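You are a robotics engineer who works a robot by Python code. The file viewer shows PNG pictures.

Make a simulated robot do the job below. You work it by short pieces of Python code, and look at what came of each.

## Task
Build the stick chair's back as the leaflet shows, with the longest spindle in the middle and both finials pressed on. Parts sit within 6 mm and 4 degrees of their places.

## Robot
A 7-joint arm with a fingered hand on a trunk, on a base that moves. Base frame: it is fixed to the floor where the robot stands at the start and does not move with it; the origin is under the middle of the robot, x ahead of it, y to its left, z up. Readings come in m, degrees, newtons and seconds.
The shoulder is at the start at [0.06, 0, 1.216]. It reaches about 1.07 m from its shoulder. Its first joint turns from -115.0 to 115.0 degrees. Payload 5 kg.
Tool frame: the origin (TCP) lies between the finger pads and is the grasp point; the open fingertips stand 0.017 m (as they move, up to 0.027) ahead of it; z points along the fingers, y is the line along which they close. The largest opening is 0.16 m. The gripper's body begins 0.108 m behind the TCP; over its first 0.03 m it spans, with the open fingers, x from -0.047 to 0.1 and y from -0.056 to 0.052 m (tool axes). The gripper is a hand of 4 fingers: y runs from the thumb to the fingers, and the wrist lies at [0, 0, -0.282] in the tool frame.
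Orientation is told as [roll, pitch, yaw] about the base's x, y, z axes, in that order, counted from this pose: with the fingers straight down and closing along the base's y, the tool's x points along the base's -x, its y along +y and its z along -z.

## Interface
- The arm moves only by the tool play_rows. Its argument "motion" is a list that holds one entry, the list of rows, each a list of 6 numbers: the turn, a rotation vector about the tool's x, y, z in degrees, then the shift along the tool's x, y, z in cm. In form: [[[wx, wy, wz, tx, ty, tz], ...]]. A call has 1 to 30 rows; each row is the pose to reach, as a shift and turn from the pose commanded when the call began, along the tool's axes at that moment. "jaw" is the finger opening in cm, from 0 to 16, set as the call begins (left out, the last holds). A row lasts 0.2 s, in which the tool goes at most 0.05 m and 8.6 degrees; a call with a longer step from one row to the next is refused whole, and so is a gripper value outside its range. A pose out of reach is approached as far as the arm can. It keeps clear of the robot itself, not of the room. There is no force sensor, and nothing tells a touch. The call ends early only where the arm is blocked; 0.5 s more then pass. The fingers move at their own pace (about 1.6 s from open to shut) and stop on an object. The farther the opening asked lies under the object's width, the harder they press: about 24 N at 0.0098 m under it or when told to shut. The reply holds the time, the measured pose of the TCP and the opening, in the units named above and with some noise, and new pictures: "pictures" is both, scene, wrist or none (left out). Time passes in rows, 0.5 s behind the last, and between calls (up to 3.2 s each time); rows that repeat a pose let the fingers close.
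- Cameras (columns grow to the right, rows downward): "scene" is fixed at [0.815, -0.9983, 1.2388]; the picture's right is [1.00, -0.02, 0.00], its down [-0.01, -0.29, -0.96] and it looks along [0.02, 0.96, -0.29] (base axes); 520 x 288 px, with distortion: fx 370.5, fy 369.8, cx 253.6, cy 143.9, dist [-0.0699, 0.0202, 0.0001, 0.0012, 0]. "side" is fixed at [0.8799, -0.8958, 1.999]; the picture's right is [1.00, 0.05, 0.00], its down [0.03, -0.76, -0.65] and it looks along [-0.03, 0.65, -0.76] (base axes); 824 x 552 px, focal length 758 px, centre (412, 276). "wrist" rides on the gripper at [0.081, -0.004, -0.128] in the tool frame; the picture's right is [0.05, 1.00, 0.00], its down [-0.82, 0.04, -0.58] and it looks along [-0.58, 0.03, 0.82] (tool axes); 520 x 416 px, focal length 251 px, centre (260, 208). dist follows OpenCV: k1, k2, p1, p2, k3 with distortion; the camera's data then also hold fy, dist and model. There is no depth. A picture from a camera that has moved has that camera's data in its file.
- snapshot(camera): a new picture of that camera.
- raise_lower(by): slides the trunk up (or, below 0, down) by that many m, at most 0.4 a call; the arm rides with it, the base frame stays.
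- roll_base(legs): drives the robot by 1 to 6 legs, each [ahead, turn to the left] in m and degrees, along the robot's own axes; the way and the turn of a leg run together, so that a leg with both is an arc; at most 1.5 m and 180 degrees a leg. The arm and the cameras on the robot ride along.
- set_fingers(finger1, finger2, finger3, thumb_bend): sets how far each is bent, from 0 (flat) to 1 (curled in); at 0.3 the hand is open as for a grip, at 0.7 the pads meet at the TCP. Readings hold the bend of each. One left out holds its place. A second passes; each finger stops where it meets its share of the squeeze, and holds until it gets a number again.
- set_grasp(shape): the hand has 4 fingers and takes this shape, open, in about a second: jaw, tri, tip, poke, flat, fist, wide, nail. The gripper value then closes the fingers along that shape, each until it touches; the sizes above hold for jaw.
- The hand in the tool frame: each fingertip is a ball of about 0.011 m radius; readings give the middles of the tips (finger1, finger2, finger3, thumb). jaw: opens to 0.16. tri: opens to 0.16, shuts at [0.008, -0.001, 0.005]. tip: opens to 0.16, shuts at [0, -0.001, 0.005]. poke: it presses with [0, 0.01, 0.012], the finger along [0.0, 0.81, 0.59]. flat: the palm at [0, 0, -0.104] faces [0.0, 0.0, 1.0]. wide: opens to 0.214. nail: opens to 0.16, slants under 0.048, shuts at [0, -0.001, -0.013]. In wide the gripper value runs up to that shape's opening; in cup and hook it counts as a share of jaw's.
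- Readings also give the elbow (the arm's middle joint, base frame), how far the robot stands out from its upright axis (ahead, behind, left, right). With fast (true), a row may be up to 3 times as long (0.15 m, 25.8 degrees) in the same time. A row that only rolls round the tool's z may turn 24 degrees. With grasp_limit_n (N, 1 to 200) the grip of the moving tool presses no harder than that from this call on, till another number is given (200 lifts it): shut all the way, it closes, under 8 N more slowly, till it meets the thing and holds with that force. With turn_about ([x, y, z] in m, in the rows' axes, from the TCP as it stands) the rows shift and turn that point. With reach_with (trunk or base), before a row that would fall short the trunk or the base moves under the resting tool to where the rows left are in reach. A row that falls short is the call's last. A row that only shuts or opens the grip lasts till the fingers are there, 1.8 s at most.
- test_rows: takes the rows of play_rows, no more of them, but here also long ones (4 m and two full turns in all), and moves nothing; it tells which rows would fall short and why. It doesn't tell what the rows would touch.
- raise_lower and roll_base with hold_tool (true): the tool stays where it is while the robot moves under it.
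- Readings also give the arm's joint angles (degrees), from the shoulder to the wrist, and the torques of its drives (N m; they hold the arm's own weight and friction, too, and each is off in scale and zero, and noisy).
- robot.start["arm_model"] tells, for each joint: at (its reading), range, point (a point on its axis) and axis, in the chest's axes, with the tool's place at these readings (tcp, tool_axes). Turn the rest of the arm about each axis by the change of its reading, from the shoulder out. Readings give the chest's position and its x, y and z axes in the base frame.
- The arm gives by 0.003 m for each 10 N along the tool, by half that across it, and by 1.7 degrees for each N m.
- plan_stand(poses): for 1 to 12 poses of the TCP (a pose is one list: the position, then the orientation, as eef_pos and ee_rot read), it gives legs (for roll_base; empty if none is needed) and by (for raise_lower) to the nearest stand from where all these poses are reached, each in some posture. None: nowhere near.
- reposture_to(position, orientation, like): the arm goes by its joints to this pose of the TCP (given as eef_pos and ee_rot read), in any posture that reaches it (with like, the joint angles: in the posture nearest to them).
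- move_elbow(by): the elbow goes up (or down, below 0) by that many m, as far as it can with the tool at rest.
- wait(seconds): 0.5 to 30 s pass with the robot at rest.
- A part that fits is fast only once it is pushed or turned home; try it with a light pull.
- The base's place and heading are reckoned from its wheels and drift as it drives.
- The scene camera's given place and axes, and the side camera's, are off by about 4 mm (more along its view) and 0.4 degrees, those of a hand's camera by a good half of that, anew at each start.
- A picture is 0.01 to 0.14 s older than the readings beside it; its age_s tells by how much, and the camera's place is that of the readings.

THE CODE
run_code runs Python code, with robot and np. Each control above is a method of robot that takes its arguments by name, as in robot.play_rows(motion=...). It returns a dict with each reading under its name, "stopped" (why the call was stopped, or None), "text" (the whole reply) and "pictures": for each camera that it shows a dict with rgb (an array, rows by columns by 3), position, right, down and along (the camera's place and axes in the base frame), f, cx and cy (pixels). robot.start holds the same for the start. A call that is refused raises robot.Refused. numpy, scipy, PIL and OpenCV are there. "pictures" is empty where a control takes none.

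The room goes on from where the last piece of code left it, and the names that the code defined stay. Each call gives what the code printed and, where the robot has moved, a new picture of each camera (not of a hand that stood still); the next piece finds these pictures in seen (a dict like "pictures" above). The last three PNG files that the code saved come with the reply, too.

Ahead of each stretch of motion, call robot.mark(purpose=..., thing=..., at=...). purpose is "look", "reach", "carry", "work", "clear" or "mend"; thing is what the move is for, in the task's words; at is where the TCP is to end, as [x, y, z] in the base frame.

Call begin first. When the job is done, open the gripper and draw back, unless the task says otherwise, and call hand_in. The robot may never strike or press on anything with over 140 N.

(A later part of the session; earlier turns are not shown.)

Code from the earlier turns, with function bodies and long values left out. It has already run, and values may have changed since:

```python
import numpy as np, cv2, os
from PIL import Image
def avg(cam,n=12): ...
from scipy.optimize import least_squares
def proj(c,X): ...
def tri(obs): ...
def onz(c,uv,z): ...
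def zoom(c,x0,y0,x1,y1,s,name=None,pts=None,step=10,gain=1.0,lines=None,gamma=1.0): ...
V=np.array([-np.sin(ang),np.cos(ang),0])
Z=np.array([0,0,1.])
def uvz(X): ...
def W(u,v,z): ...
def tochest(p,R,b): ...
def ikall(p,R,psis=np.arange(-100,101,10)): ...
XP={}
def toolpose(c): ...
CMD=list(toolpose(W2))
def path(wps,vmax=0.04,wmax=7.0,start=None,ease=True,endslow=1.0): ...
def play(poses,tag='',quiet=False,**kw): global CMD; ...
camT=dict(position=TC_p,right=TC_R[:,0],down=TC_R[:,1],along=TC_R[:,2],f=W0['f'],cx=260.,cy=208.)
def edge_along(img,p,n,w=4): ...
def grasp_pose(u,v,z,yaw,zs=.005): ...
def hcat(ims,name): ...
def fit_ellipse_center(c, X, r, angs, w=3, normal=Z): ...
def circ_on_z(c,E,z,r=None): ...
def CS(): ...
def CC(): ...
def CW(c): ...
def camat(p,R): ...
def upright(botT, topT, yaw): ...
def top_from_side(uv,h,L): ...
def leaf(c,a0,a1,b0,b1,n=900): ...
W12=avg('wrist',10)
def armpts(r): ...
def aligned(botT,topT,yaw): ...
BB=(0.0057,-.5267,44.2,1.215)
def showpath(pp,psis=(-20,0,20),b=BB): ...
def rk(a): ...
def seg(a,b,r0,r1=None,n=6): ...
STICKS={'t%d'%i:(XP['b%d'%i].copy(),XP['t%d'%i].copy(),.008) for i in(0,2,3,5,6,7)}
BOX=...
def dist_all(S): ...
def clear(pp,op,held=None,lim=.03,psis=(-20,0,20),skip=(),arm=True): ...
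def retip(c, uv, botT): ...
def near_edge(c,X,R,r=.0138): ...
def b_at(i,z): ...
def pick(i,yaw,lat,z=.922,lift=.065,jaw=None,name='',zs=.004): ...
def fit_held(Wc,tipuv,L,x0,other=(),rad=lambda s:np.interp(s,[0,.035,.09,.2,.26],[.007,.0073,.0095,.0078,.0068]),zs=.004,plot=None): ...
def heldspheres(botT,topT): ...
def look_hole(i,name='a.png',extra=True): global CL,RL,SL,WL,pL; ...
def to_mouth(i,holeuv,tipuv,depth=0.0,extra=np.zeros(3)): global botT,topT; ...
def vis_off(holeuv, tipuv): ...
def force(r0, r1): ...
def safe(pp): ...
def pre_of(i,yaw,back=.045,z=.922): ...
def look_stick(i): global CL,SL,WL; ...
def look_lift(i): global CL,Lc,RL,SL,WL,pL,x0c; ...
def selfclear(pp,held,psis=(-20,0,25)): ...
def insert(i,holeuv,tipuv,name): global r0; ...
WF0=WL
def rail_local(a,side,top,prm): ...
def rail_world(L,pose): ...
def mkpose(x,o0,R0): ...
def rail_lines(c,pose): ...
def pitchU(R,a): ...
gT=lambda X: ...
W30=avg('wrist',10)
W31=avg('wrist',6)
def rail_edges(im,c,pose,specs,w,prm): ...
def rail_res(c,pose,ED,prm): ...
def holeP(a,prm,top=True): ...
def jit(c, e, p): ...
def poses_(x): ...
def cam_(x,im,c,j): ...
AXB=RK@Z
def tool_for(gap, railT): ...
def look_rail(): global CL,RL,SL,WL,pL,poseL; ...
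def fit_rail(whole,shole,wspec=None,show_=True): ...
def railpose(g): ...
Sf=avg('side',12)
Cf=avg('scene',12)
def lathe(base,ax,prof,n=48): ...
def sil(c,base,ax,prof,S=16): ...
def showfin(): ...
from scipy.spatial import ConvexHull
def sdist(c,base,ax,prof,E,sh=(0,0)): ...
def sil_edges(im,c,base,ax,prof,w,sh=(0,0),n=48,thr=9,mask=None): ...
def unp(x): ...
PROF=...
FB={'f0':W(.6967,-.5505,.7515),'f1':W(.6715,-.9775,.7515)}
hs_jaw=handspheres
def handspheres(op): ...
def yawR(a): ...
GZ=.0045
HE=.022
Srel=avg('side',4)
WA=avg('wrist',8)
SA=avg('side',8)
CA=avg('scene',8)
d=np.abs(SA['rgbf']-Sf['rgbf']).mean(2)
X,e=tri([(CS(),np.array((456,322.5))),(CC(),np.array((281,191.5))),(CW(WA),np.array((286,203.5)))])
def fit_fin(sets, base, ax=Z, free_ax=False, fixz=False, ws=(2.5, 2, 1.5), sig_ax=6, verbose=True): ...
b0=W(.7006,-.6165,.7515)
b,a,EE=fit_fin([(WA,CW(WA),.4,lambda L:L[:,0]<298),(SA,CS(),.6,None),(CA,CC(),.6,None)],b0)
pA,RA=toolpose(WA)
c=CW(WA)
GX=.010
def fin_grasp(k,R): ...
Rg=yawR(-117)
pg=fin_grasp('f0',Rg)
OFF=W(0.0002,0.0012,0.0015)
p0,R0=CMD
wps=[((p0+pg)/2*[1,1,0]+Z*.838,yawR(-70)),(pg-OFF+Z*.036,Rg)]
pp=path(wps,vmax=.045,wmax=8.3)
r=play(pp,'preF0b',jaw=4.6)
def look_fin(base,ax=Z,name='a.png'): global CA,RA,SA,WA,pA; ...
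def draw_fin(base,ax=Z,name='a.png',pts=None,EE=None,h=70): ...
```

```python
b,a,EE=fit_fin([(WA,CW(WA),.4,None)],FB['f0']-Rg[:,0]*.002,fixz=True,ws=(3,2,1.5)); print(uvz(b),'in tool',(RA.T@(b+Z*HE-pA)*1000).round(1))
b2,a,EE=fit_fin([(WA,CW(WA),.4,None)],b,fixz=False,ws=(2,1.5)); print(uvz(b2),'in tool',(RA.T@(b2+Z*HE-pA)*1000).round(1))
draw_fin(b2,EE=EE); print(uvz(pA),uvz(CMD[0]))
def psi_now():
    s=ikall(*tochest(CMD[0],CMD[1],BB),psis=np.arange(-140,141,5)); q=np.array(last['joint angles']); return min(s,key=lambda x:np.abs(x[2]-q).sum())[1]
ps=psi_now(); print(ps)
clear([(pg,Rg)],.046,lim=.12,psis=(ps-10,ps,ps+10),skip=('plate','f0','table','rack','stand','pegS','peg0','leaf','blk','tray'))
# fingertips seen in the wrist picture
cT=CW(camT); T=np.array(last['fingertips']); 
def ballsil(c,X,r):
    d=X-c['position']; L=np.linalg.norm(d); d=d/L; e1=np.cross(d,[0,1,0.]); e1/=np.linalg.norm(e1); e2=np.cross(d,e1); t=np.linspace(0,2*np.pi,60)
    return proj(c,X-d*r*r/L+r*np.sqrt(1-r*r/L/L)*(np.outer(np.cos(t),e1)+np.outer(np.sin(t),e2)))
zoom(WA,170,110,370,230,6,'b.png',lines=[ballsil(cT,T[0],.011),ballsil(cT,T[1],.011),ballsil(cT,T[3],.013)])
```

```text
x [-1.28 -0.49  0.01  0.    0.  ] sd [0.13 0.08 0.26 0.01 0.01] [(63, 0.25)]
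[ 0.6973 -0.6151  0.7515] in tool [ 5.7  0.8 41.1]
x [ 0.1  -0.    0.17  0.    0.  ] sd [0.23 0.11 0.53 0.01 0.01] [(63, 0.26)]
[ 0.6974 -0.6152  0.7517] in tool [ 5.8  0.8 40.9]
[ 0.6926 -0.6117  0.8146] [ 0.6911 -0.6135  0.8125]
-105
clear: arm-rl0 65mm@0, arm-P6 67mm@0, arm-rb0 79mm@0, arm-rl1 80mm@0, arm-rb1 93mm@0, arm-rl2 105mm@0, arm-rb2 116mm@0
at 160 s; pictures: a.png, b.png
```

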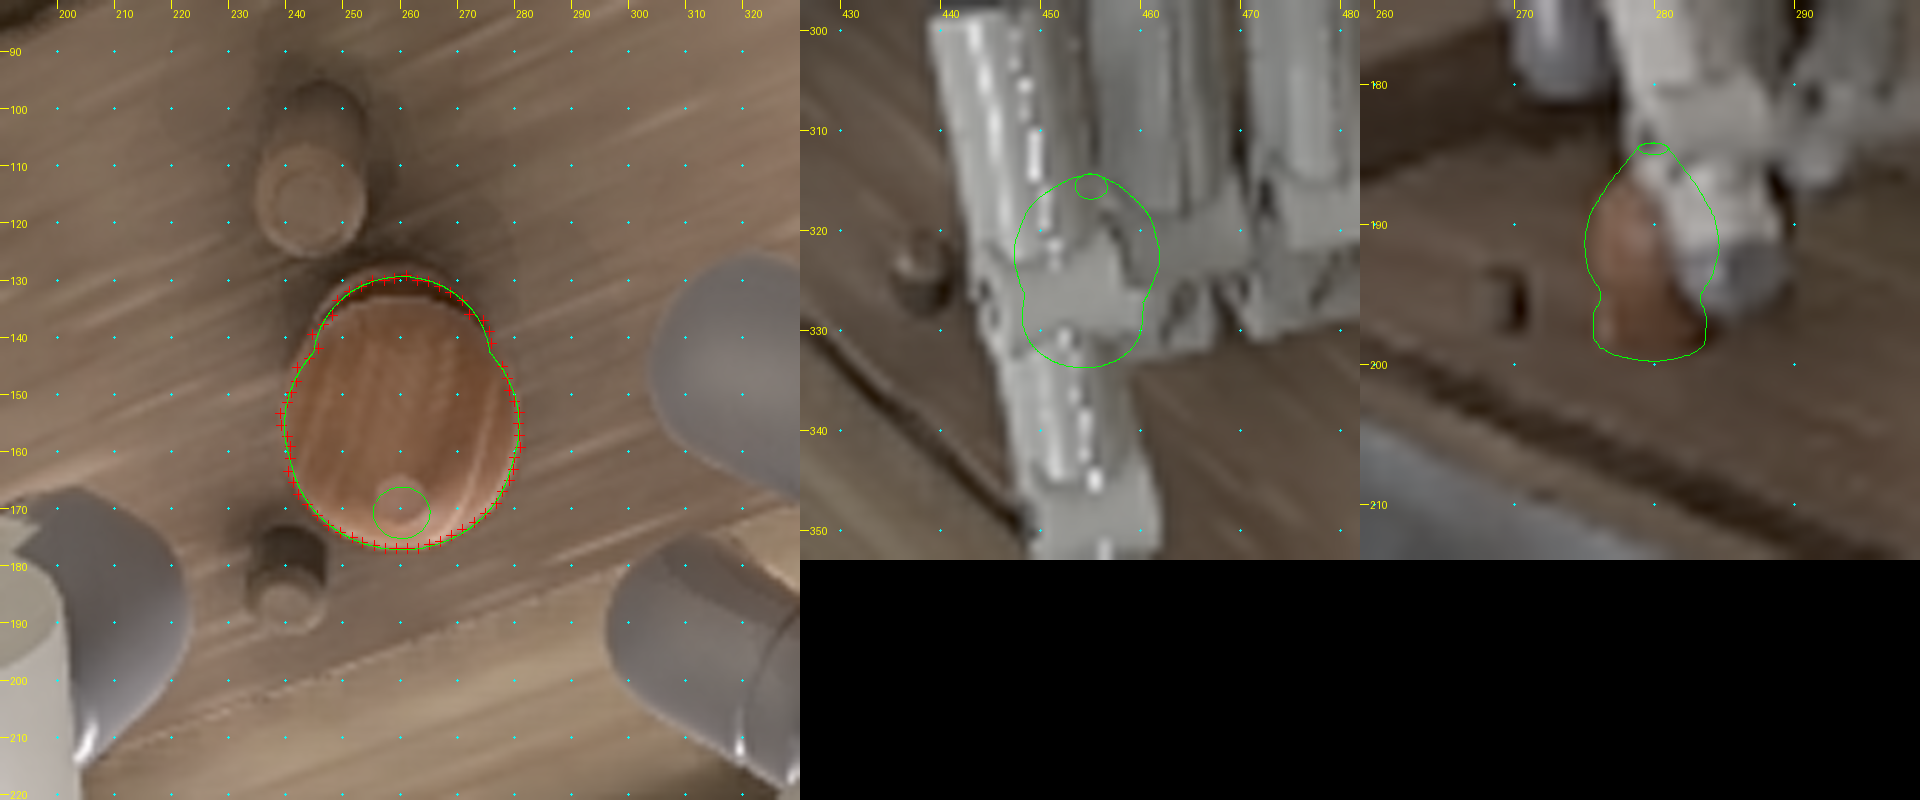

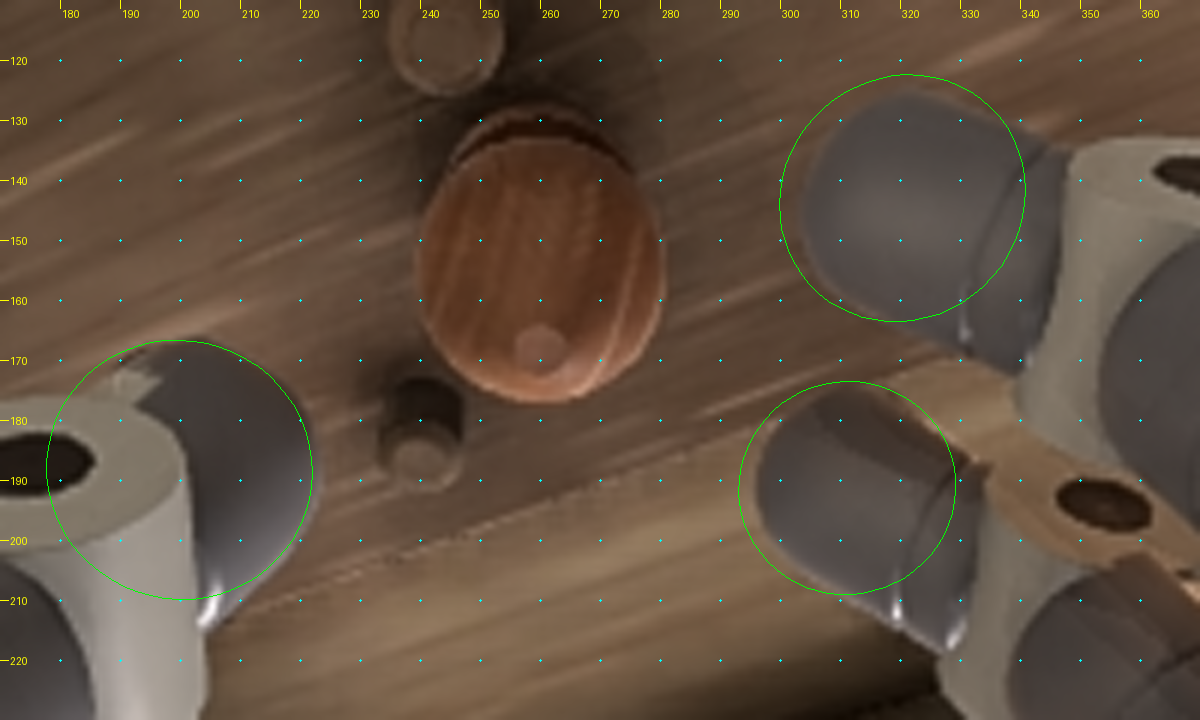

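```python
p0,R0=CMD; pt=p0+R0@np.array([-.0035,.0006,.0358])
pp=[(p0+R0@np.array([-.002,.0004,.008]),R0),(p0+R0@np.array([-.0035,.0006,.021]),R0),(p0+R0@np.array([-.0035,.0006,.031]),R0),(pt,R0)]
safe(pp); r=play(pp,'inF0'); look_fin(FB['f0']); WinF0=WA
bb=pA+RA@np.array([.010,.0002,.005])-Z*HE
b,a,EE=fit_fin([(WA,CW(WA),.4,None)],np.r_[bb[:2],.7515],fixz=True,ws=(3,2,1.5)); fT=RA.T@(b+Z*HE-pA); print(uvz(b),'in tool',(fT*1000).round(1))
if abs(fT[0]-.010)<.002 and abs(fT[1]-.0002)<.0013 and abs(fT[2]-.005)<.002:
    r=play([tuple(CMD)],'closeF0',jaw=0); look_fin(b); r_cl=r
draw_fin(b)
```

```text
stopped None t 161.4 pos [0.919, 0.0287, 0.7753] uvz [ 0.6864 -0.6118  0.7753] rot [0.1, 0.0, -163.3] open 0.0441 
 q [-33.5, 109.9, -90.4, 80.0, 76.4, 105.1, 37.4] tq [-1.2, -28.8, -16.14, 5.19, -0.04, 0.02, -0.3] 
 tips [[0.0301, 0.0328, 0.0072], [-0.0006, 0.0328, 0.0064], [-0.0296, 0.1247, -0.0147], [-0.0004, -0.0351, 0.0037]] chest [0.3665, -0.3789, 1.2242] base [0.3667, -0.378, 44.2]
 err uvz mm [0.4  2.08 1.61] rot uvz deg [-0.12  0.02  0.06] 
x [ 0.9  -0.46  0.05  0.   -0.  ] sd [0.14 0.08 0.25 0.01 0.01] [(60, 0.46)]
[ 0.6973 -0.6161  0.7516] in tool [10.7  0.9  4.8]
stopped None t 162.9 pos [0.9193, 0.0288, 0.7757] uvz [ 0.6867 -0.6119  0.7757] rot [0.2, 0.1, -163.3] open 0.0122 
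 q [-33.5, 109.9, -90.4, 80.0, 76.4, 105.1, 37.4] tq [-0.78, -28.72, -15.77, 4.94, 0.01, 0.13, -0.28] 
 tips [[0.0288, 0.0179, 0.0069], [-0.0008, 0.0137, 0.0069], [-0.0296, 0.1247, -0.0147], [-0.0001, -0.0222, 0.0048]] chest [0.3666, -0.3789, 1.2242] base [0.3667, -0.378, 44.2]
 err uvz mm [0.66 1.98 2.03] rot uvz deg [-0.18 -0.01  0.08]
at 163 s; pictures: scene, wrist, side, a.png
```

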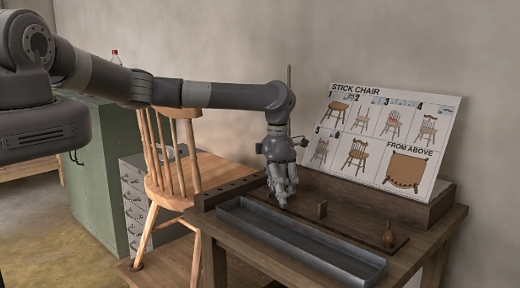

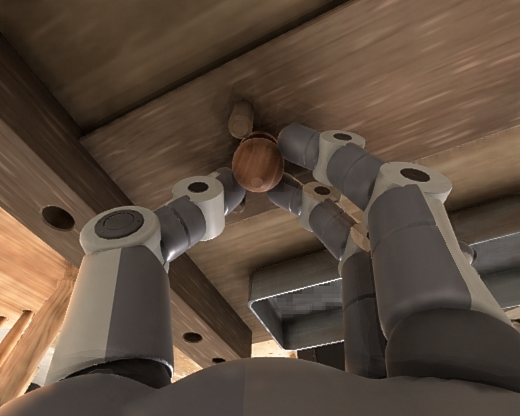

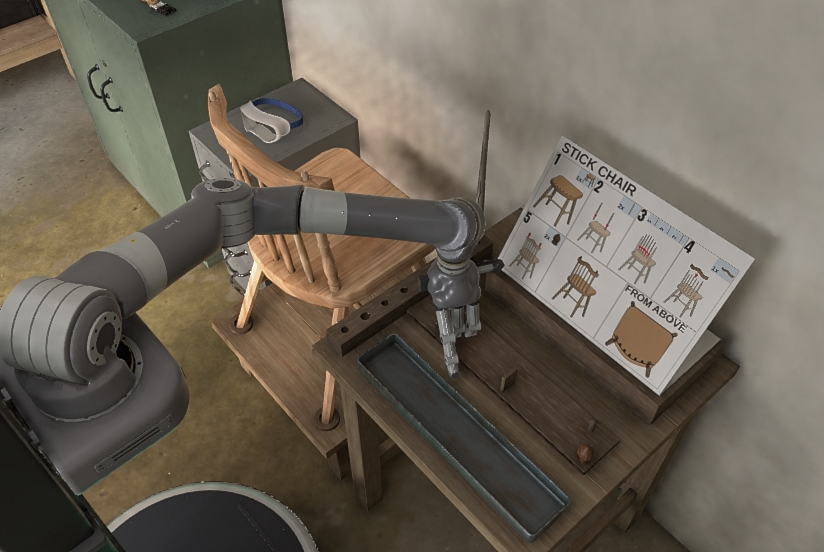

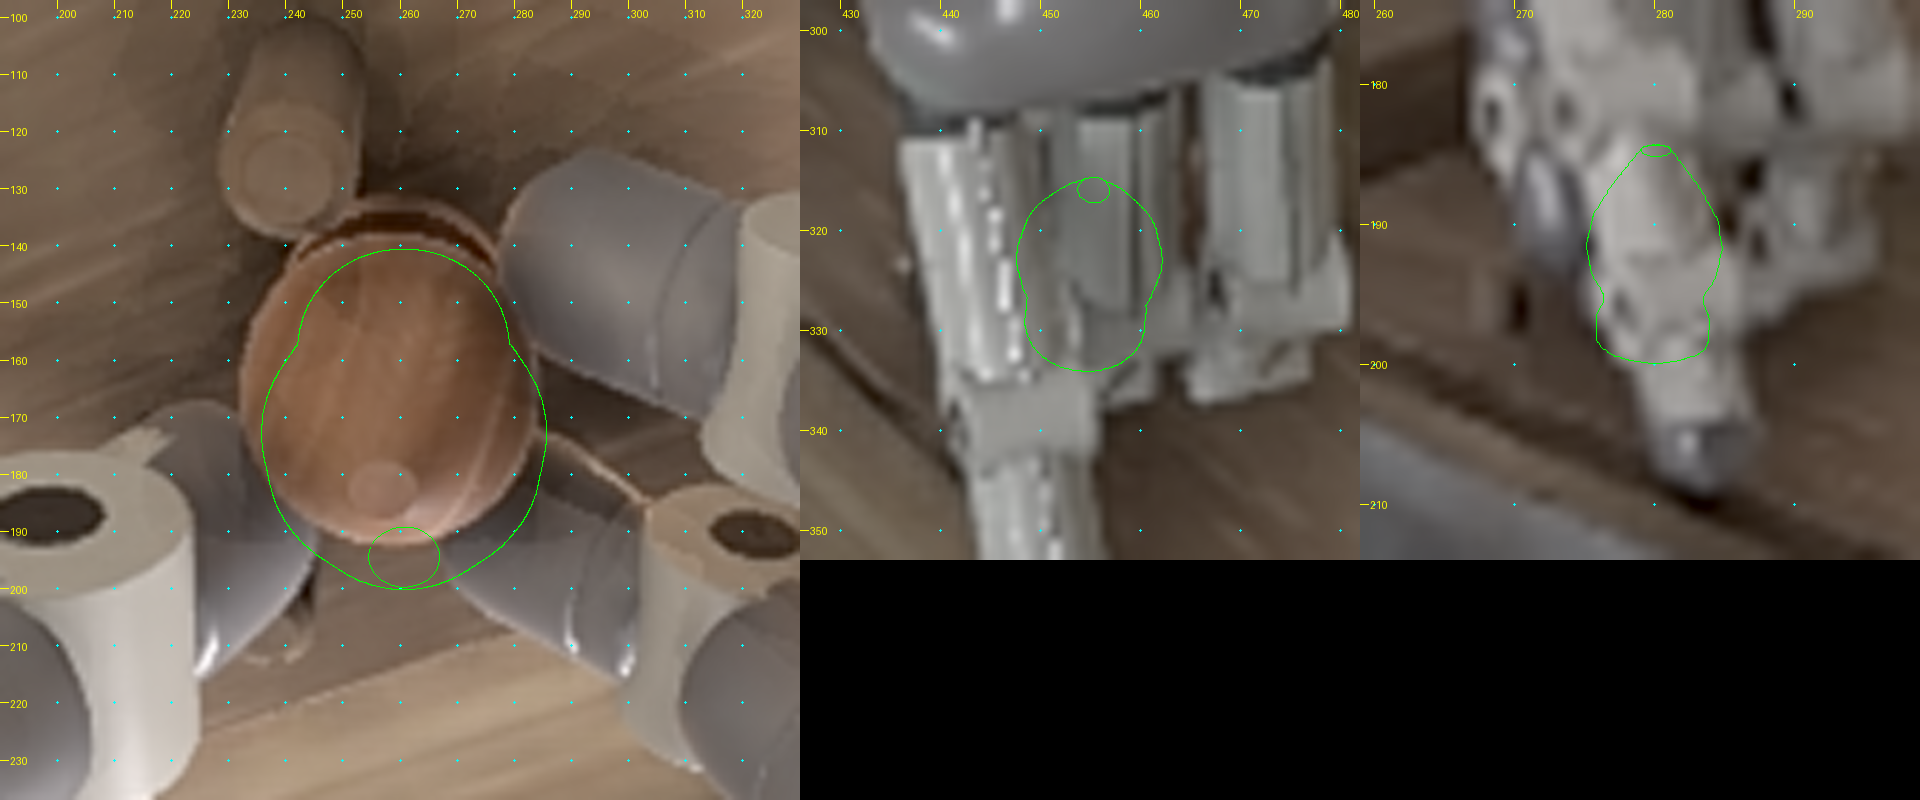

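```python
WclF0=WA; W2=avg('wrist',8); r2=robot.snapshot(camera='wrist'); print({k:r2.get(k) for k in('clock','opening','fingertips','bend')}, last['bend'])
hcat([zoom(x,222,120,302,210,7.5,gamma=.7) for x in(WinF0,WclF0,W2)],'a.png')
```

```text
{'clock': None, 'opening': None, 'fingertips': None, 'bend': None} [0.66, 0.68, 0.02, 0.66]
at 163 s; pictures: a.png
```

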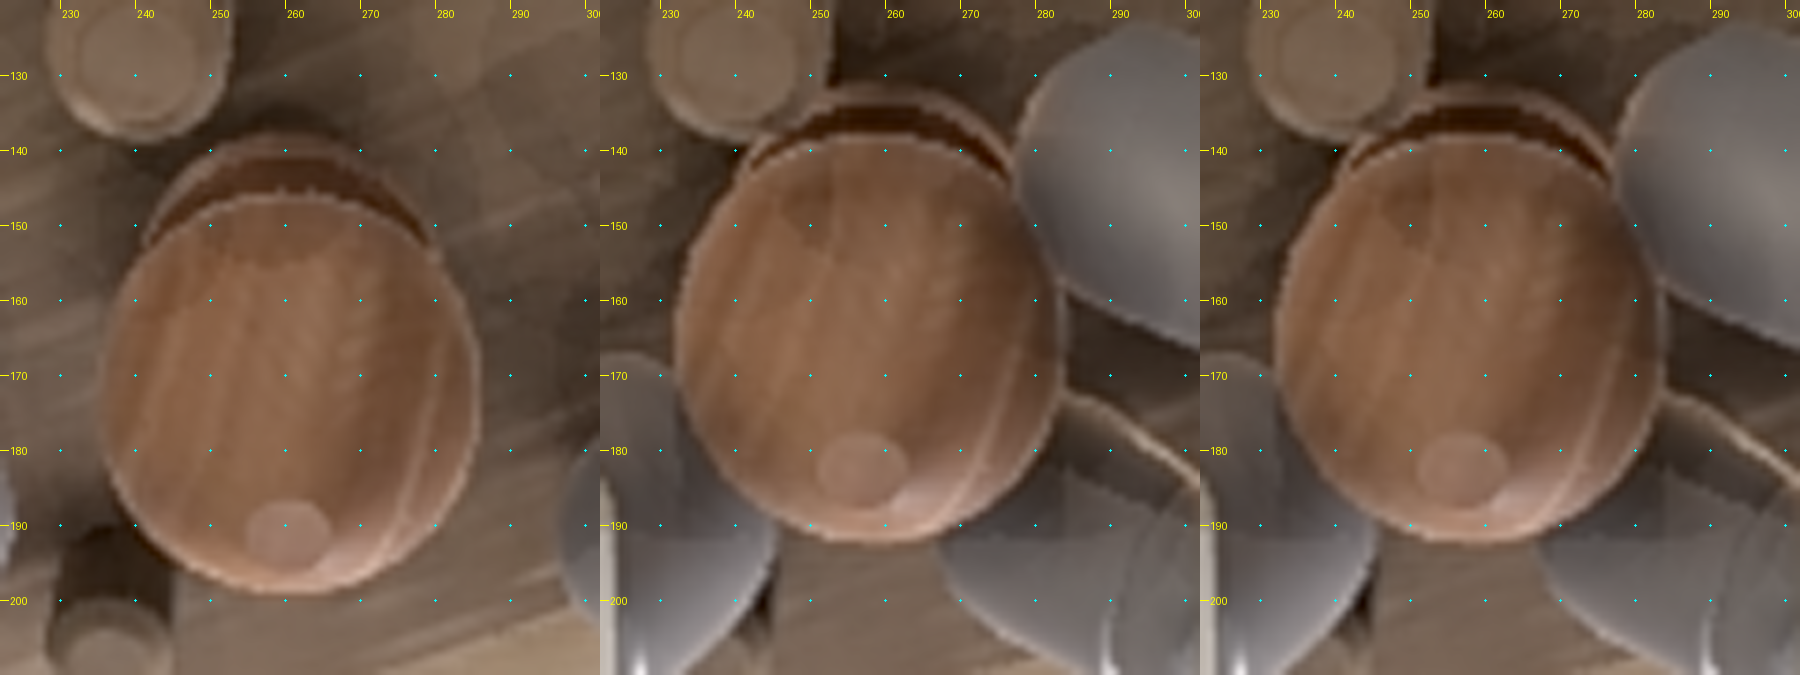

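```python
cT=CW(camT)
def ell_edges(im,cx,cy,a,b,angs,w=2.0,thr=4):
    t=np.radians(angs); P=np.c_[cx+a*np.cos(t),cy+b*np.sin(t)]; N=np.c_[np.cos(t)/a,np.sin(t)/b]; N/=np.linalg.norm(N,axis=1)[:,None]
    res=[edge_along(im['rgbf'],p,n,w) for p,n in zip(P,N)]; return np.array([e[0] for e in res if e[1]>thr])
def fitell(E): 
    (cx,cy),(w,h),an=cv2.fitEllipse(E.astype(np.float32)); return cx,cy,w,h,an
def feats(im,bulb,top,col,skip=()):
    an=np.array([a for a in np.arange(0,360,7.5) if not any(lo<=a<=hi for lo,hi in skip)])
    Eb=ell_edges(im,*bulb,an); Et=ell_edges(im,*top,np.arange(0,360,20),w=1.6,thr=2); Ec=ell_edges(im,*col,np.arange(235,306,7),w=1.3,thr=3)
    return Eb,Et,Ec
F_up=feats(WinF0,(260.65,172.4,25.35,26.6),(260.2,191.3,5.7,4.8),(259.7,157.8,19.7,20))
F_cl=feats(W2,(258.05,165,26.2,27.2),(256.9,182.6,6,5),(258.7,151.4,20,20.2))
def circ_d(c,base,ax,h,r,E):
    ring=proj(c,lathe(base,ax,[(h,r)],60)[0]); eq=ConvexHull(ring).equations; return (E@eq[:,:2].T+eq[:,2]).max(1)
def bulbprof(m):  # ogive bulb
    he,R_,ht,rt,lo,pw=m; hh=np.linspace(he,ht,9); s=(hh-he)/(ht-he)
    return [(he-lo*k,R_-(R_-.0108)*k*k) for k in(1,.66,.33)]+list(zip(hh,R_-(R_-rt)*s**pw))
def fres(c,base,ax,m,cl,F):
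    return [sdist(c,base,ax,bulbprof(m),F[0]),circ_d(c,base,ax,m[2],m[3],F[1]),circ_d(c,base,ax,cl[0],cl[1],F[2])]
pI,RI=toolpose(WinF0); upT=RI.T@Z; zb=(pI[2]-.7515)
# the other upright views: outline against the plate only
oth=[(im,CW(im),k) for im,k in((WF0,XP['f0']),(W12,XP['f0']),(W31,XP['f1']),(W30,XP['f1']))]
Eo=[]
for (im,c,k),sh in zip(oth,((0,-.8),(0,-.2),(.3,0),(0,0))):
    b_,a_,E_=fit_fin([(im,c,.4,None)],np.r_[k[:2],.7515],fixz=True,verbose=False); Eo.append((b_,E_[0]))
def full(m,cl): return [(0,cl[1]),(cl[0],cl[1]),(cl[0]+.003,.0105)]+bulbprof(m)
def un(x): return np.array([.022,.0147,.0445,.003,.011,1.8])+x[:6]*[1e-3,1e-3,1e-3,1e-3,1e-3,1],np.array([.004,.0122])+x[6:8]*1e-3,np.array([.0107+x[8]*1e-3,.0009+x[9]*1e-3,zb+x[10]*1e-3])
def f(x):
    m,cl,b=un(x); o=[e/.3 for e in fres(cT,b,upT,m,cl,F_up)]+[x[:8]/[3,1,2,1,2,.4,2,1],[x[10]/.8]]
    for i,((im,c,k),(b_,E_)) in enumerate(zip(oth,Eo)): o.append(sdist(c,b_+np.r_[x[11+2*i:13+2*i]*1e-3,0],Z,full(m,cl),E_)/.5)
    return np.concatenate(o)
s=least_squares(f,np.zeros(19)+1e-3,loss='soft_l1',max_nfev=25); FM,FC,bU=un(s.x); print(FM,FC,bU,[np.abs(e).mean().round(2) for e in fres(cT,bU,upT,FM,FC,F_up)])
def fit_inhand(F,b0,a0):
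    c0=b0+a0*FM[0]
    def un(x):
        a=a0+np.radians([x[3],x[4],0]); a/=np.linalg.norm(a); return c0+x[:3]*1e-3-a*FM[0],a
    s=least_squares(lambda x:np.concatenate(fres(cT,*un(x),FM,FC,F))/.3,np.zeros(5)+1e-3,loss='soft_l1'); b,a=un(s.x)
    print('bulb',((b+a*FM[0])*1000).round(1),'base',(b*1000).round(1),'tilt x,y deg',np.degrees(a[:2]).round(1),'sd',np.sqrt(np.diag(np.linalg.inv(s.jac.T@s.jac))).round(2),[np.abs(e).mean().round(2) for e in fres(cT,b,a,FM,FC,F)]); return b,a
fit_inhand(F_up,bU,upT); bT,aT=fit_inhand(F_cl,bU+[.005,-.0015,0],upT)
PROF=full(FM,FC); HE=FM[0]
def ovl(im,b,a,F): return zoom(im,222,120,302,210,9,gamma=.7,lines=[sil(cT,b,a,bulbprof(FM))]+[proj(cT,R_) for R_ in lathe(b,a,[(FM[2],FM[3]),tuple(FC)])],pts=np.concatenate(F))
hcat([ovl(WinF0,bU,upT,F_up),ovl(W2,bT,aT,F_cl)],'a.png')
```

```text
[0.0224 0.0148 0.043  0.0029 0.0116 1.8373] [0.0008 0.0123] [0.0138 0.0006 0.023 ] [np.float64(0.33), np.float64(0.13), np.float64(0.29)]
bulb [13.9  0.6  0.5] base [13.9  0.5 22.9] tilt x,y deg [0.1 0.3] sd [0.15 0.05 0.3  0.19 0.21] [np.float64(0.33), np.float64(0.14), np.float64(0.25)]
bulb [18.2 -0.9  0.9] base [17.7 -0.4 23.3] tilt x,y deg [ 1.2 -1.1] sd [0.14 0.05 0.29 0.18 0.2 ] [np.float64(0.35), np.float64(0.15), np.float64(0.24)]
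at 163 s; pictures: a.png
```

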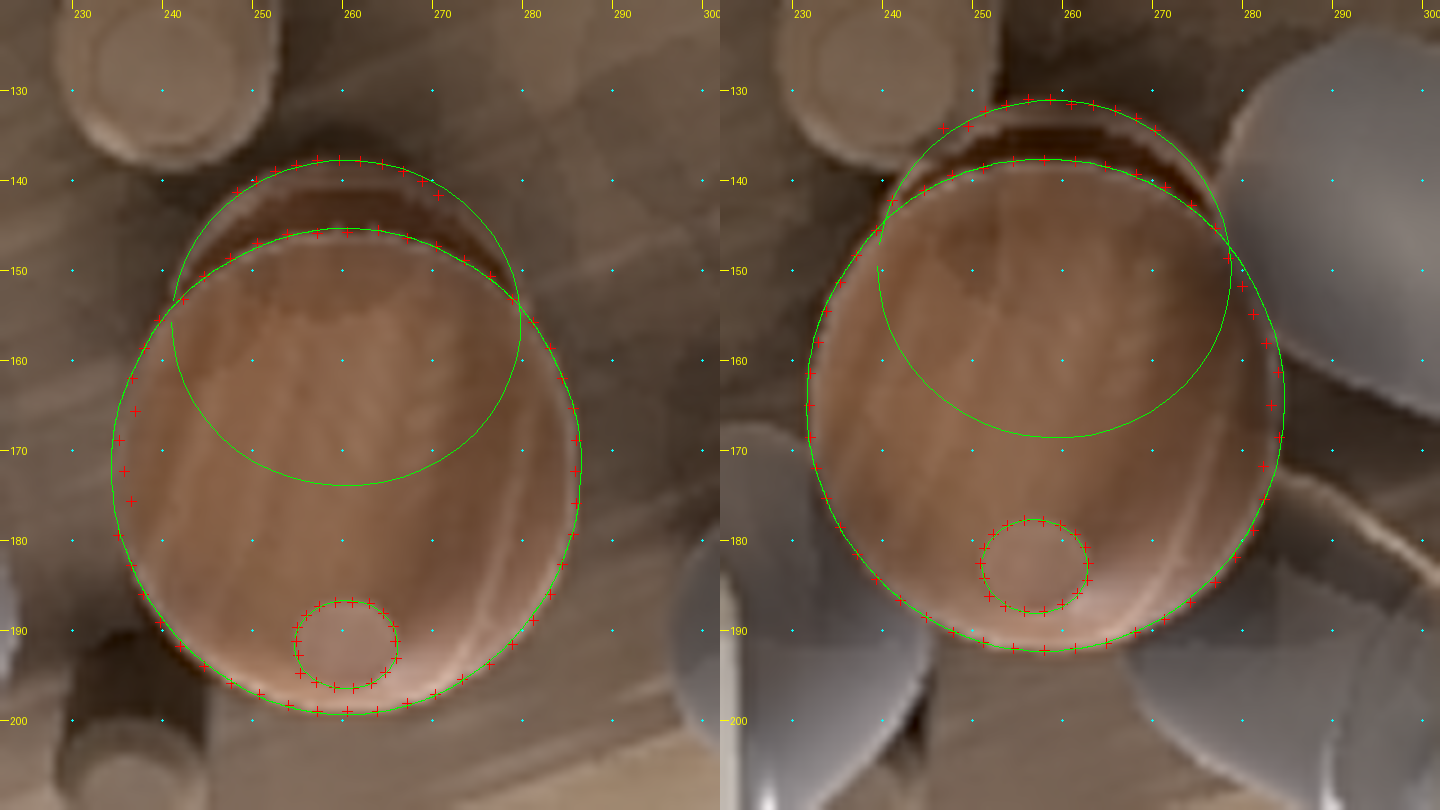

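```python
p0,R0=CMD
robot.mark(purpose='carry',thing='finial',at=[float(x) for x in XP['P6top']+AXB*.005])
pp=[(p0+R0@np.array(d),R0) for d in([-.0005,0,-.005],[-.002,0,-.016],[-.004,0,-.030],[-.005,0,-.040])]
safe(pp); r=play(pp,'liftF0'); print(r['bend']); look_fin(b); W3=WA
def track(im,b,a,skip=()):
    L=sil(cT,b,a,bulbprof(FM)); lo,hi=L.min(0),L.max(0); T_=proj(cT,lathe(b,a,[(FM[2],FM[3])])[0]); C_=proj(cT,lathe(b,a,[tuple(FC)])[0])
    e=lambda L:(*((L.min(0)+L.max(0))/2),*((L.max(0)-L.min(0))/2))
    F=feats(im,e(L),e(T_),e(C_),skip); b,a=fit_inhand(F,b,a); return b,a,F
b3,a3,F3=track(W3,bT,aT); hcat([zoom(W2,222,120,302,210,9,gamma=.7),ovl(W3,b3,a3,F3)],'a.png')
```

```text
stopped None t 164.2 pos [0.9143, 0.027, 0.8182] uvz [ 0.6818 -0.6098  0.8182] rot [0.2, 0.1, -163.3] open 0.0113 
 q [-34.8, 105.7, -90.4, 83.5, 71.4, 107.3, 34.5] tq [-0.41, -29.14, -16.45, 3.92, -0.07, 0.22, -0.25] 
 tips [[0.0291, 0.0151, 0.0058], [0.0002, 0.0087, 0.0044], [-0.0302, 0.0962, 0.0035], [0.0008, -0.0141, 0.0023]] chest [0.3666, -0.3789, 1.2242] base [0.3667, -0.378, 44.2]
 err uvz mm [0.89 2.25 1.91] rot uvz deg [-0.2  -0.09  0.13] 
[0.68, 0.71, 0.25, 0.67]
bulb [20.1 -0.8 -3.9] base [18.9 -0.3 18.5] tilt x,y deg [ 3.3 -1.3] sd [0.13 0.04 0.26 0.25 0.24] [np.float64(0.33), np.float64(0.45), np.float64(0.36)]
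at 164 s; pictures: scene, wrist, side, a.png
```

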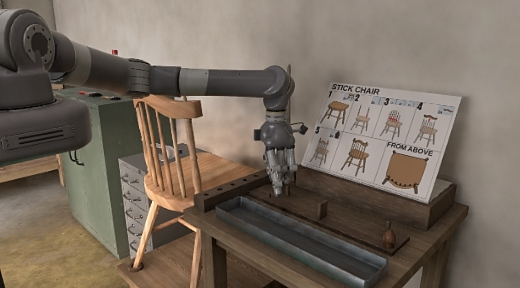

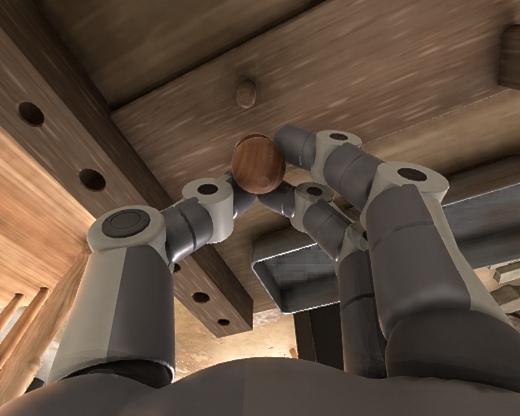

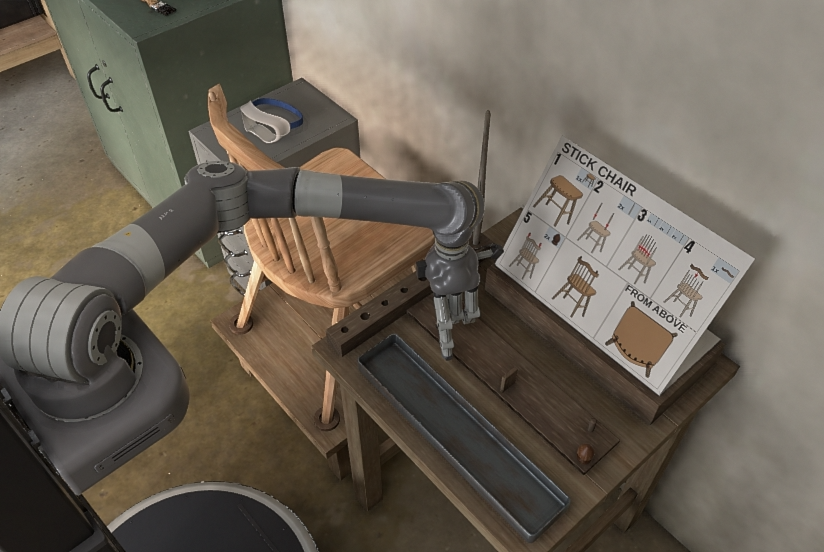

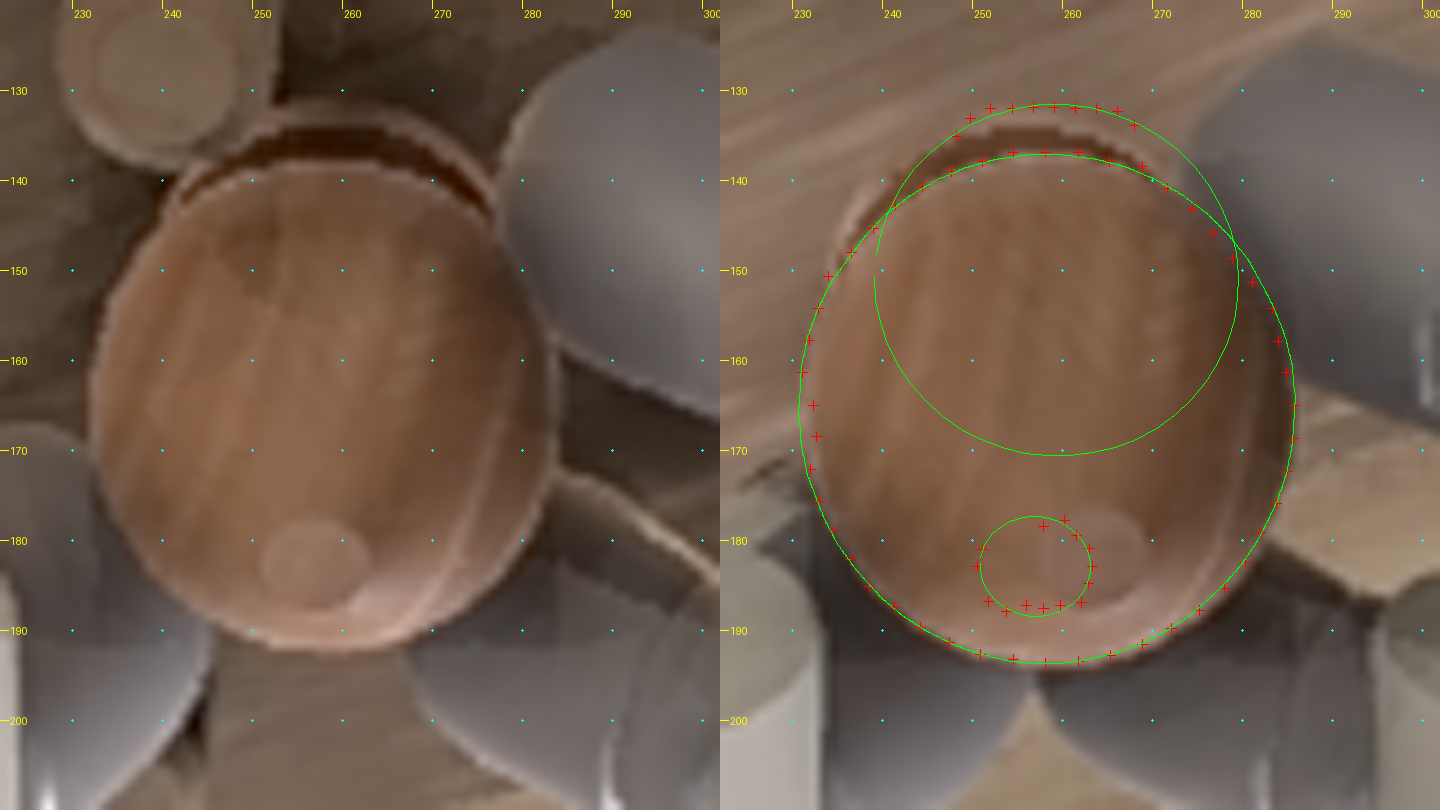

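```python
F3=feats(W3,(258.5,165.6,27.2,28.3),(263.3,181.8,6.2,5.3),(254.8,152.3,20.3,20.4)); b3,a3=fit_inhand(F3,b3,a3)
ovl(W3,b3,a3,F3).save('a.png')
p0,R0=CMD; print(uvz(p0),uvz(p0+R0@b3))
for u_,v_ in((.70,-.616),(.68,-.655),(.68,-.665),(.68,-.68),(.69,-.69),(.71,-.69)):
    B_=W(u_,v_,.7515); ps_=B_-R0@b3+Z*.002; pg_=B_+Z*.0225-R0@np.array([0,0,.005])
    print(u_,v_,'down',end=' '); clear([(ps_,R0)],.046,lim=.02,skip=('plate','table','f0'),arm=False)
    for op in(.046,.0): print('     regrip',end=' '); clear([(pg_,R0)],op,lim=.02,skip=('plate','table','f0'),arm=False)
```

```text
bulb [20.4 -0.8 -4.5] base [18.6 -3.6 17.7] tilt x,y deg [4.7 7. ] sd [0.13 0.05 0.27 0.17 0.21] [np.float64(0.39), np.float64(0.15), np.float64(0.3)]
[ 0.6833 -0.6102  0.8167] [ 0.7014 -0.6155  0.799 ]
0.7 -0.616 down clear: hand-tray -1mm@0, hand-pegS 5mm@0
     regrip clear: hand-tray 13mm@0, hand-peg0 18mm@0
     regrip clear: hand-peg0 2mm@0, hand-tray 13mm@0, hand-pegS 16mm@0
0.68 -0.655 down clear: hand-tray -1mm@0, hand-pegS 9mm@0
     regrip clear: hand-tray 7mm@0, hand-peg0 12mm@0, hand-pegS 18mm@0
     regrip clear: hand-tray 7mm@0
0.68 -0.665 down clear: hand-tray -1mm@0, hand-pegS 18mm@0
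     regrip clear: hand-tray 7mm@0, hand-peg0 13mm@0
     regrip clear: hand-tray 7mm@0
0.68 -0.68 down clear: hand-tray -1mm@0
     regrip clear: hand-tray 7mm@0, hand-peg0 19mm@0
     regrip clear: hand-tray 7mm@0
0.69 -0.69 down clear: hand-tray -1mm@0, hand-blk 18mm@0
     regrip clear: hand-tray 8mm@0, hand-blk 15mm@0, hand-peg0 19mm@0
     regrip clear: hand-tray 8mm@0
0.71 -0.69 down clear: hand-tray 2mm@0, hand-peg0 10mm@0, hand-blk 18mm@0
     regrip clear: hand-peg0 15mm@0, hand-blk 16mm@0
     regrip clear: hand-blk 16mm@0
at 164 s; pictures: a.png
```

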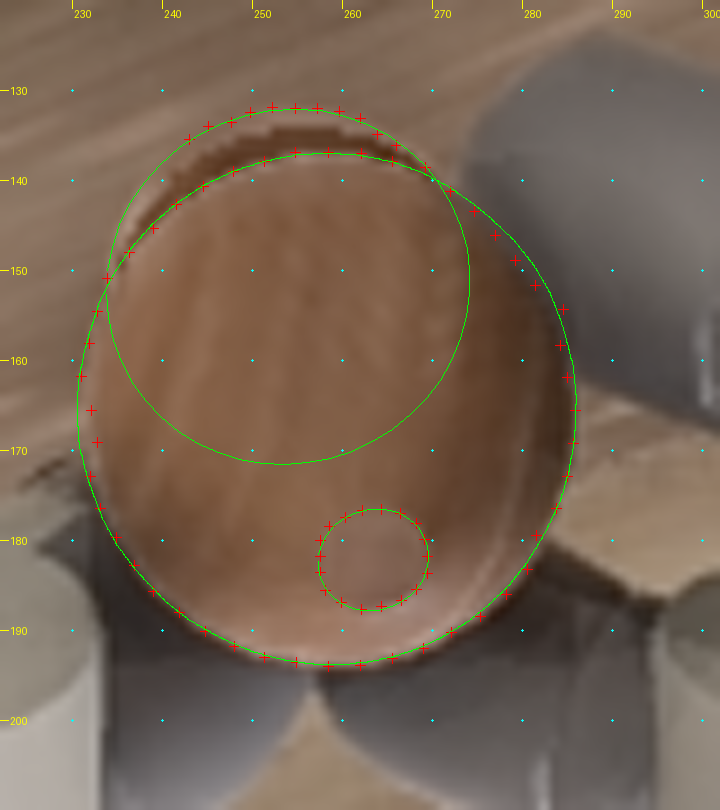

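```python
c=CW(W3); zoom(W3,180,170,400,330,5,'a.png',gamma=.7,lines=[proj(c,[W(.6,v_,.768) for v_ in np.linspace(-.53,-.8,10)])])
STICKS['pegS']=(W(.6775,-.5885,.74),W(.6775,-.5885,.7664-.003),.0058)
def hand3(op,f3):
    S=hs_jaw(op); S=S[~((np.abs(S[:,0]+.03)<1e-6)&(S[:,2]>-.114))]
    tip={0:(.1247,-.0147),1:(.112,-.004),2:(.096,.0035),3:(.08,.0095),4:(.05,.009)}[f3]
    return np.r_[S,np.array(seg((-.03,*tip),(-.03,.06+.25*(tip[0]-.05),-.056),.011,.013,n=6))]
def mind(p,R,HS):
    d=dist_all(np.c_[HS[:,:3]@R.T+p,HS[:,3]]); k=min(('tray','blk','pegS','peg0','rack','stand','leaf'),key=d.get); return d[k],k
Hd=np.concatenate([hand3(op,f) for op,f in((0.004,0),(.02,1),(.04,2),(.04,3))]); Hg=np.concatenate([hand3(op,f) for op,f in((0.0,0),(.02,1),(.04,2),(.04,3))])
res=[]
for yw in(-85,-95,-105,-115,-125,-135,-145):
  R=yawR(yw)
  for u_ in np.arange(.675,.735,.01):
    for v_ in np.arange(-.73,-.55,.012):
        B_=W(u_,v_,.7515); d1=mind(B_-R@b3+Z*.002,R,Hd); d2=mind(B_+Z*.0225-R@np.array([0,0,.005]),R,Hg)
        d3=min(np.linalg.norm((B_-STICKS[k][0])[:2])-.021 for k in('pegS','peg0'))
        res.append((round(min(d1[0],d2[0],d3)*1000,1),yw,round(u_,3),round(v_,3),d1[1],d2[1]))
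res.sort(reverse=True); print(*res[:14],sep='\n')
```

```text
(np.float64(9.2), -125, np.float64(0.725), np.float64(-0.694), 'tray', 'blk')
(np.float64(8.5), -105, np.float64(0.695), np.float64(-0.67), 'tray', 'peg0')
(np.float64(8.5), -105, np.float64(0.695), np.float64(-0.682), 'tray', 'blk')
(np.float64(7.3), -95, np.float64(0.685), np.float64(-0.646), 'pegS', 'blk')
(np.float64(6.9), -95, np.float64(0.675), np.float64(-0.646), 'tray', 'pegS')
(np.float64(6.9), -95, np.float64(0.675), np.float64(-0.658), 'tray', 'blk')
(np.float64(6.9), -95, np.float64(0.675), np.float64(-0.67), 'tray', 'blk')
(np.float64(6.9), -95, np.float64(0.675), np.float64(-0.682), 'tray', 'blk')
(np.float64(6.9), -95, np.float64(0.675), np.float64(-0.694), 'tray', 'blk')
(np.float64(6.3), -105, np.float64(0.695), np.float64(-0.646), 'pegS', 'peg0')
(np.float64(6.1), -105, np.float64(0.695), np.float64(-0.694), 'tray', 'blk')
(np.float64(6.0), -125, np.float64(0.725), np.float64(-0.706), 'blk', 'blk')
(np.float64(5.3), -105, np.float64(0.695), np.float64(-0.658), 'tray', 'peg0')
(np.float64(5.1), -115, np.float64(0.715), np.float64(-0.682), 'peg0', 'peg0')
at 164 s; pictures: a.png
```

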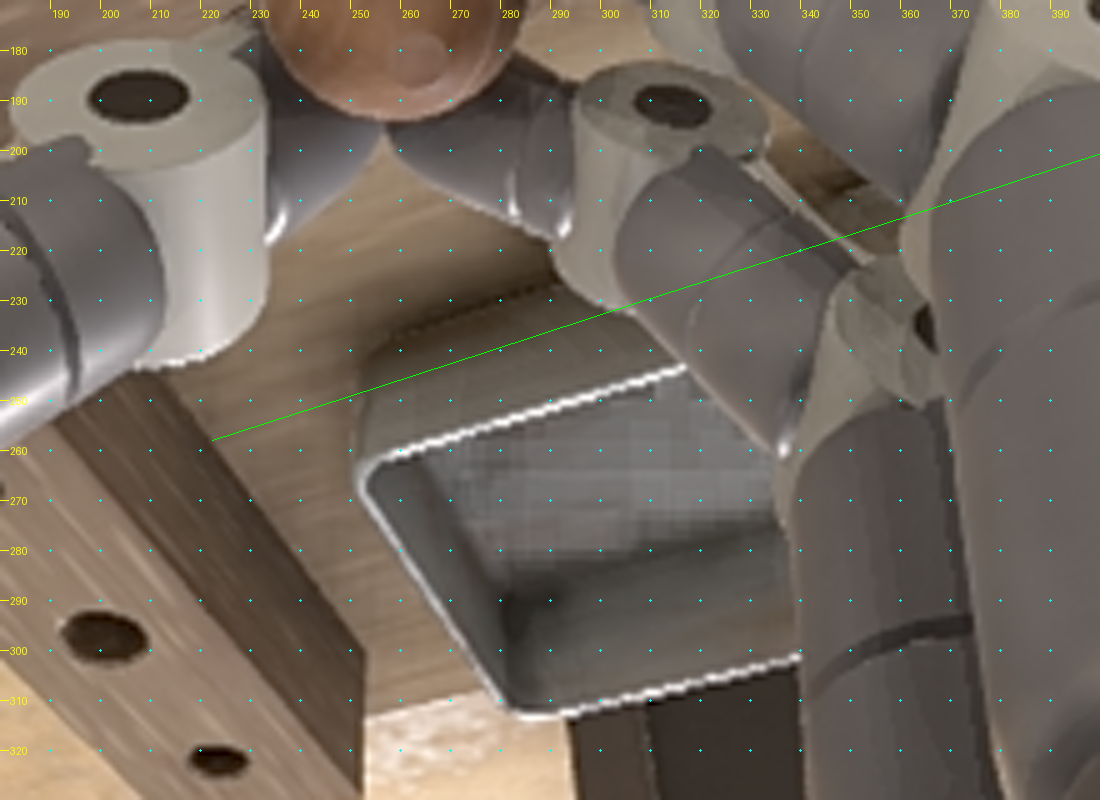

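```python
hcat([zoom(Sf,350,320,430,390,10,gamma=.7),zoom(Cf,210,190,270,230,14,gamma=.7)],'a.png')
for z in(.76,.768,.775,.785):
    P=[onz(CW(W3),p,z) for p in((260,260.3),(315,243.8))]; print(z,uvz(np.array(P)).round(3).tolist(),proj(CS(),P).round(1).tolist(),proj(CC(),P).round(1).tolist())
```

```text
0.76 [[0.574, -0.56, 0.76], [0.573, -0.62, 0.76]] [[390.5, 343.0], [410.4, 362.0]] [[237.8, 202.9], [252.3, 209.6]]
0.768 [[0.582, -0.563, 0.768], [0.581, -0.621, 0.768]] [[394.6, 339.6], [413.7, 357.8]] [[240.5, 199.9], [254.5, 206.2]]
0.775 [[0.589, -0.567, 0.775], [0.588, -0.622, 0.775]] [[398.2, 336.6], [416.6, 354.0]] [[242.9, 197.3], [256.4, 203.2]]
0.785 [[0.598, -0.571, 0.785], [0.598, -0.623, 0.785]] [[403.3, 332.3], [420.8, 348.6]] [[246.3, 193.6], [259.1, 199.1]]
at 164 s; pictures: a.png
```

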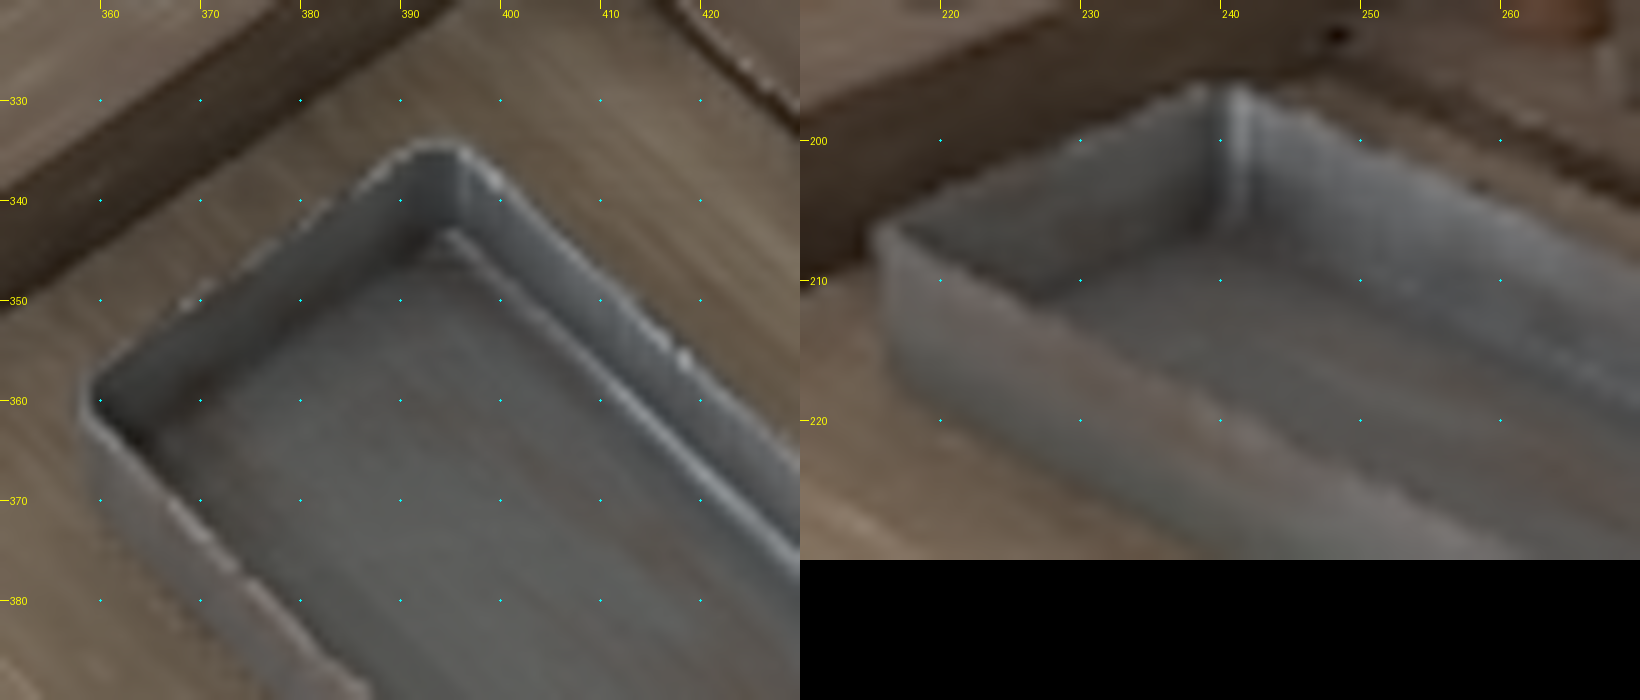

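```python
BOX['tray']=((.48,-1.05,.74),(.591,-.545,.776))
Rs=yawR(-108); B_=W(.693,-.675,.7515); ps_=B_-Rs@np.array([.0172,-.0036,0]); ps_[2]=.7730
pp=path([(ps_+Z*.03+(CMD[0]-ps_)*[.18,.18,0],yawR(-110)),(ps_,Rs)],vmax=.03); print(len(pp),[(round(d*1000),k) for d,k in (mind(p,R,Hd) for p,R in pp)])
print([round(dist_all(np.c_[(np.array([[.019,-.002,-.002],[.018,-.003,.012]])@R.T+p),[.015,.014]])['peg0']*1000) for p,R in pp])
safe(pp); robot.mark(purpose='mend',thing='finial',at=[float(x) for x in ps_])
r=play(pp,'downF0'); print(r['bend'],force(r_cl,r)); look_fin(B_); W4=WA
b4,a4,F4=track(W4,b3,a3); ovl(W4,b4,a4,F4).save('a.png')
```

```text
5 [(30, 'peg0'), (28, 'peg0'), (20, 'tray'), (12, 'tray'), (10, 'tray')]
[18, 26, 39, 44, 45]
stopped None t 165.7 pos [0.9527, -0.0236, 0.7742] uvz [ 0.6748 -0.6729  0.7742] rot [-0.2, 0.0, -154.8] open 0.0111 
 q [-27.8, 108.2, -88.1, 80.2, 75.6, 102.9, 23.4] tq [-1.17, -28.46, -15.78, 4.69, 0.11, 0.07, -0.33] 
 tips [[0.0291, 0.0151, 0.0058], [0.0002, 0.0087, 0.0044], [-0.0299, 0.0949, 0.0051], [0.0008, -0.0141, 0.0023]] chest [0.3676, -0.3779, 1.2222] base [0.3667, -0.378, 44.2]
 err uvz mm [0.1  2.13 1.  ] rot uvz deg [ 0.18 -0.09 -0.33] 
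[0.68, 0.71, 0.26, 0.67] [-0.4 -0.2  0.7]
bulb [20.8 -0.7 -5.2] base [19.  -3.3 17. ] tilt x,y deg [4.6 6.6] sd [0.12 0.04 0.25 0.16 0.2 ] [np.float64(0.36), np.float64(0.19), np.float64(0.19)]
at 166 s; pictures: scene, wrist, side, a.png
```

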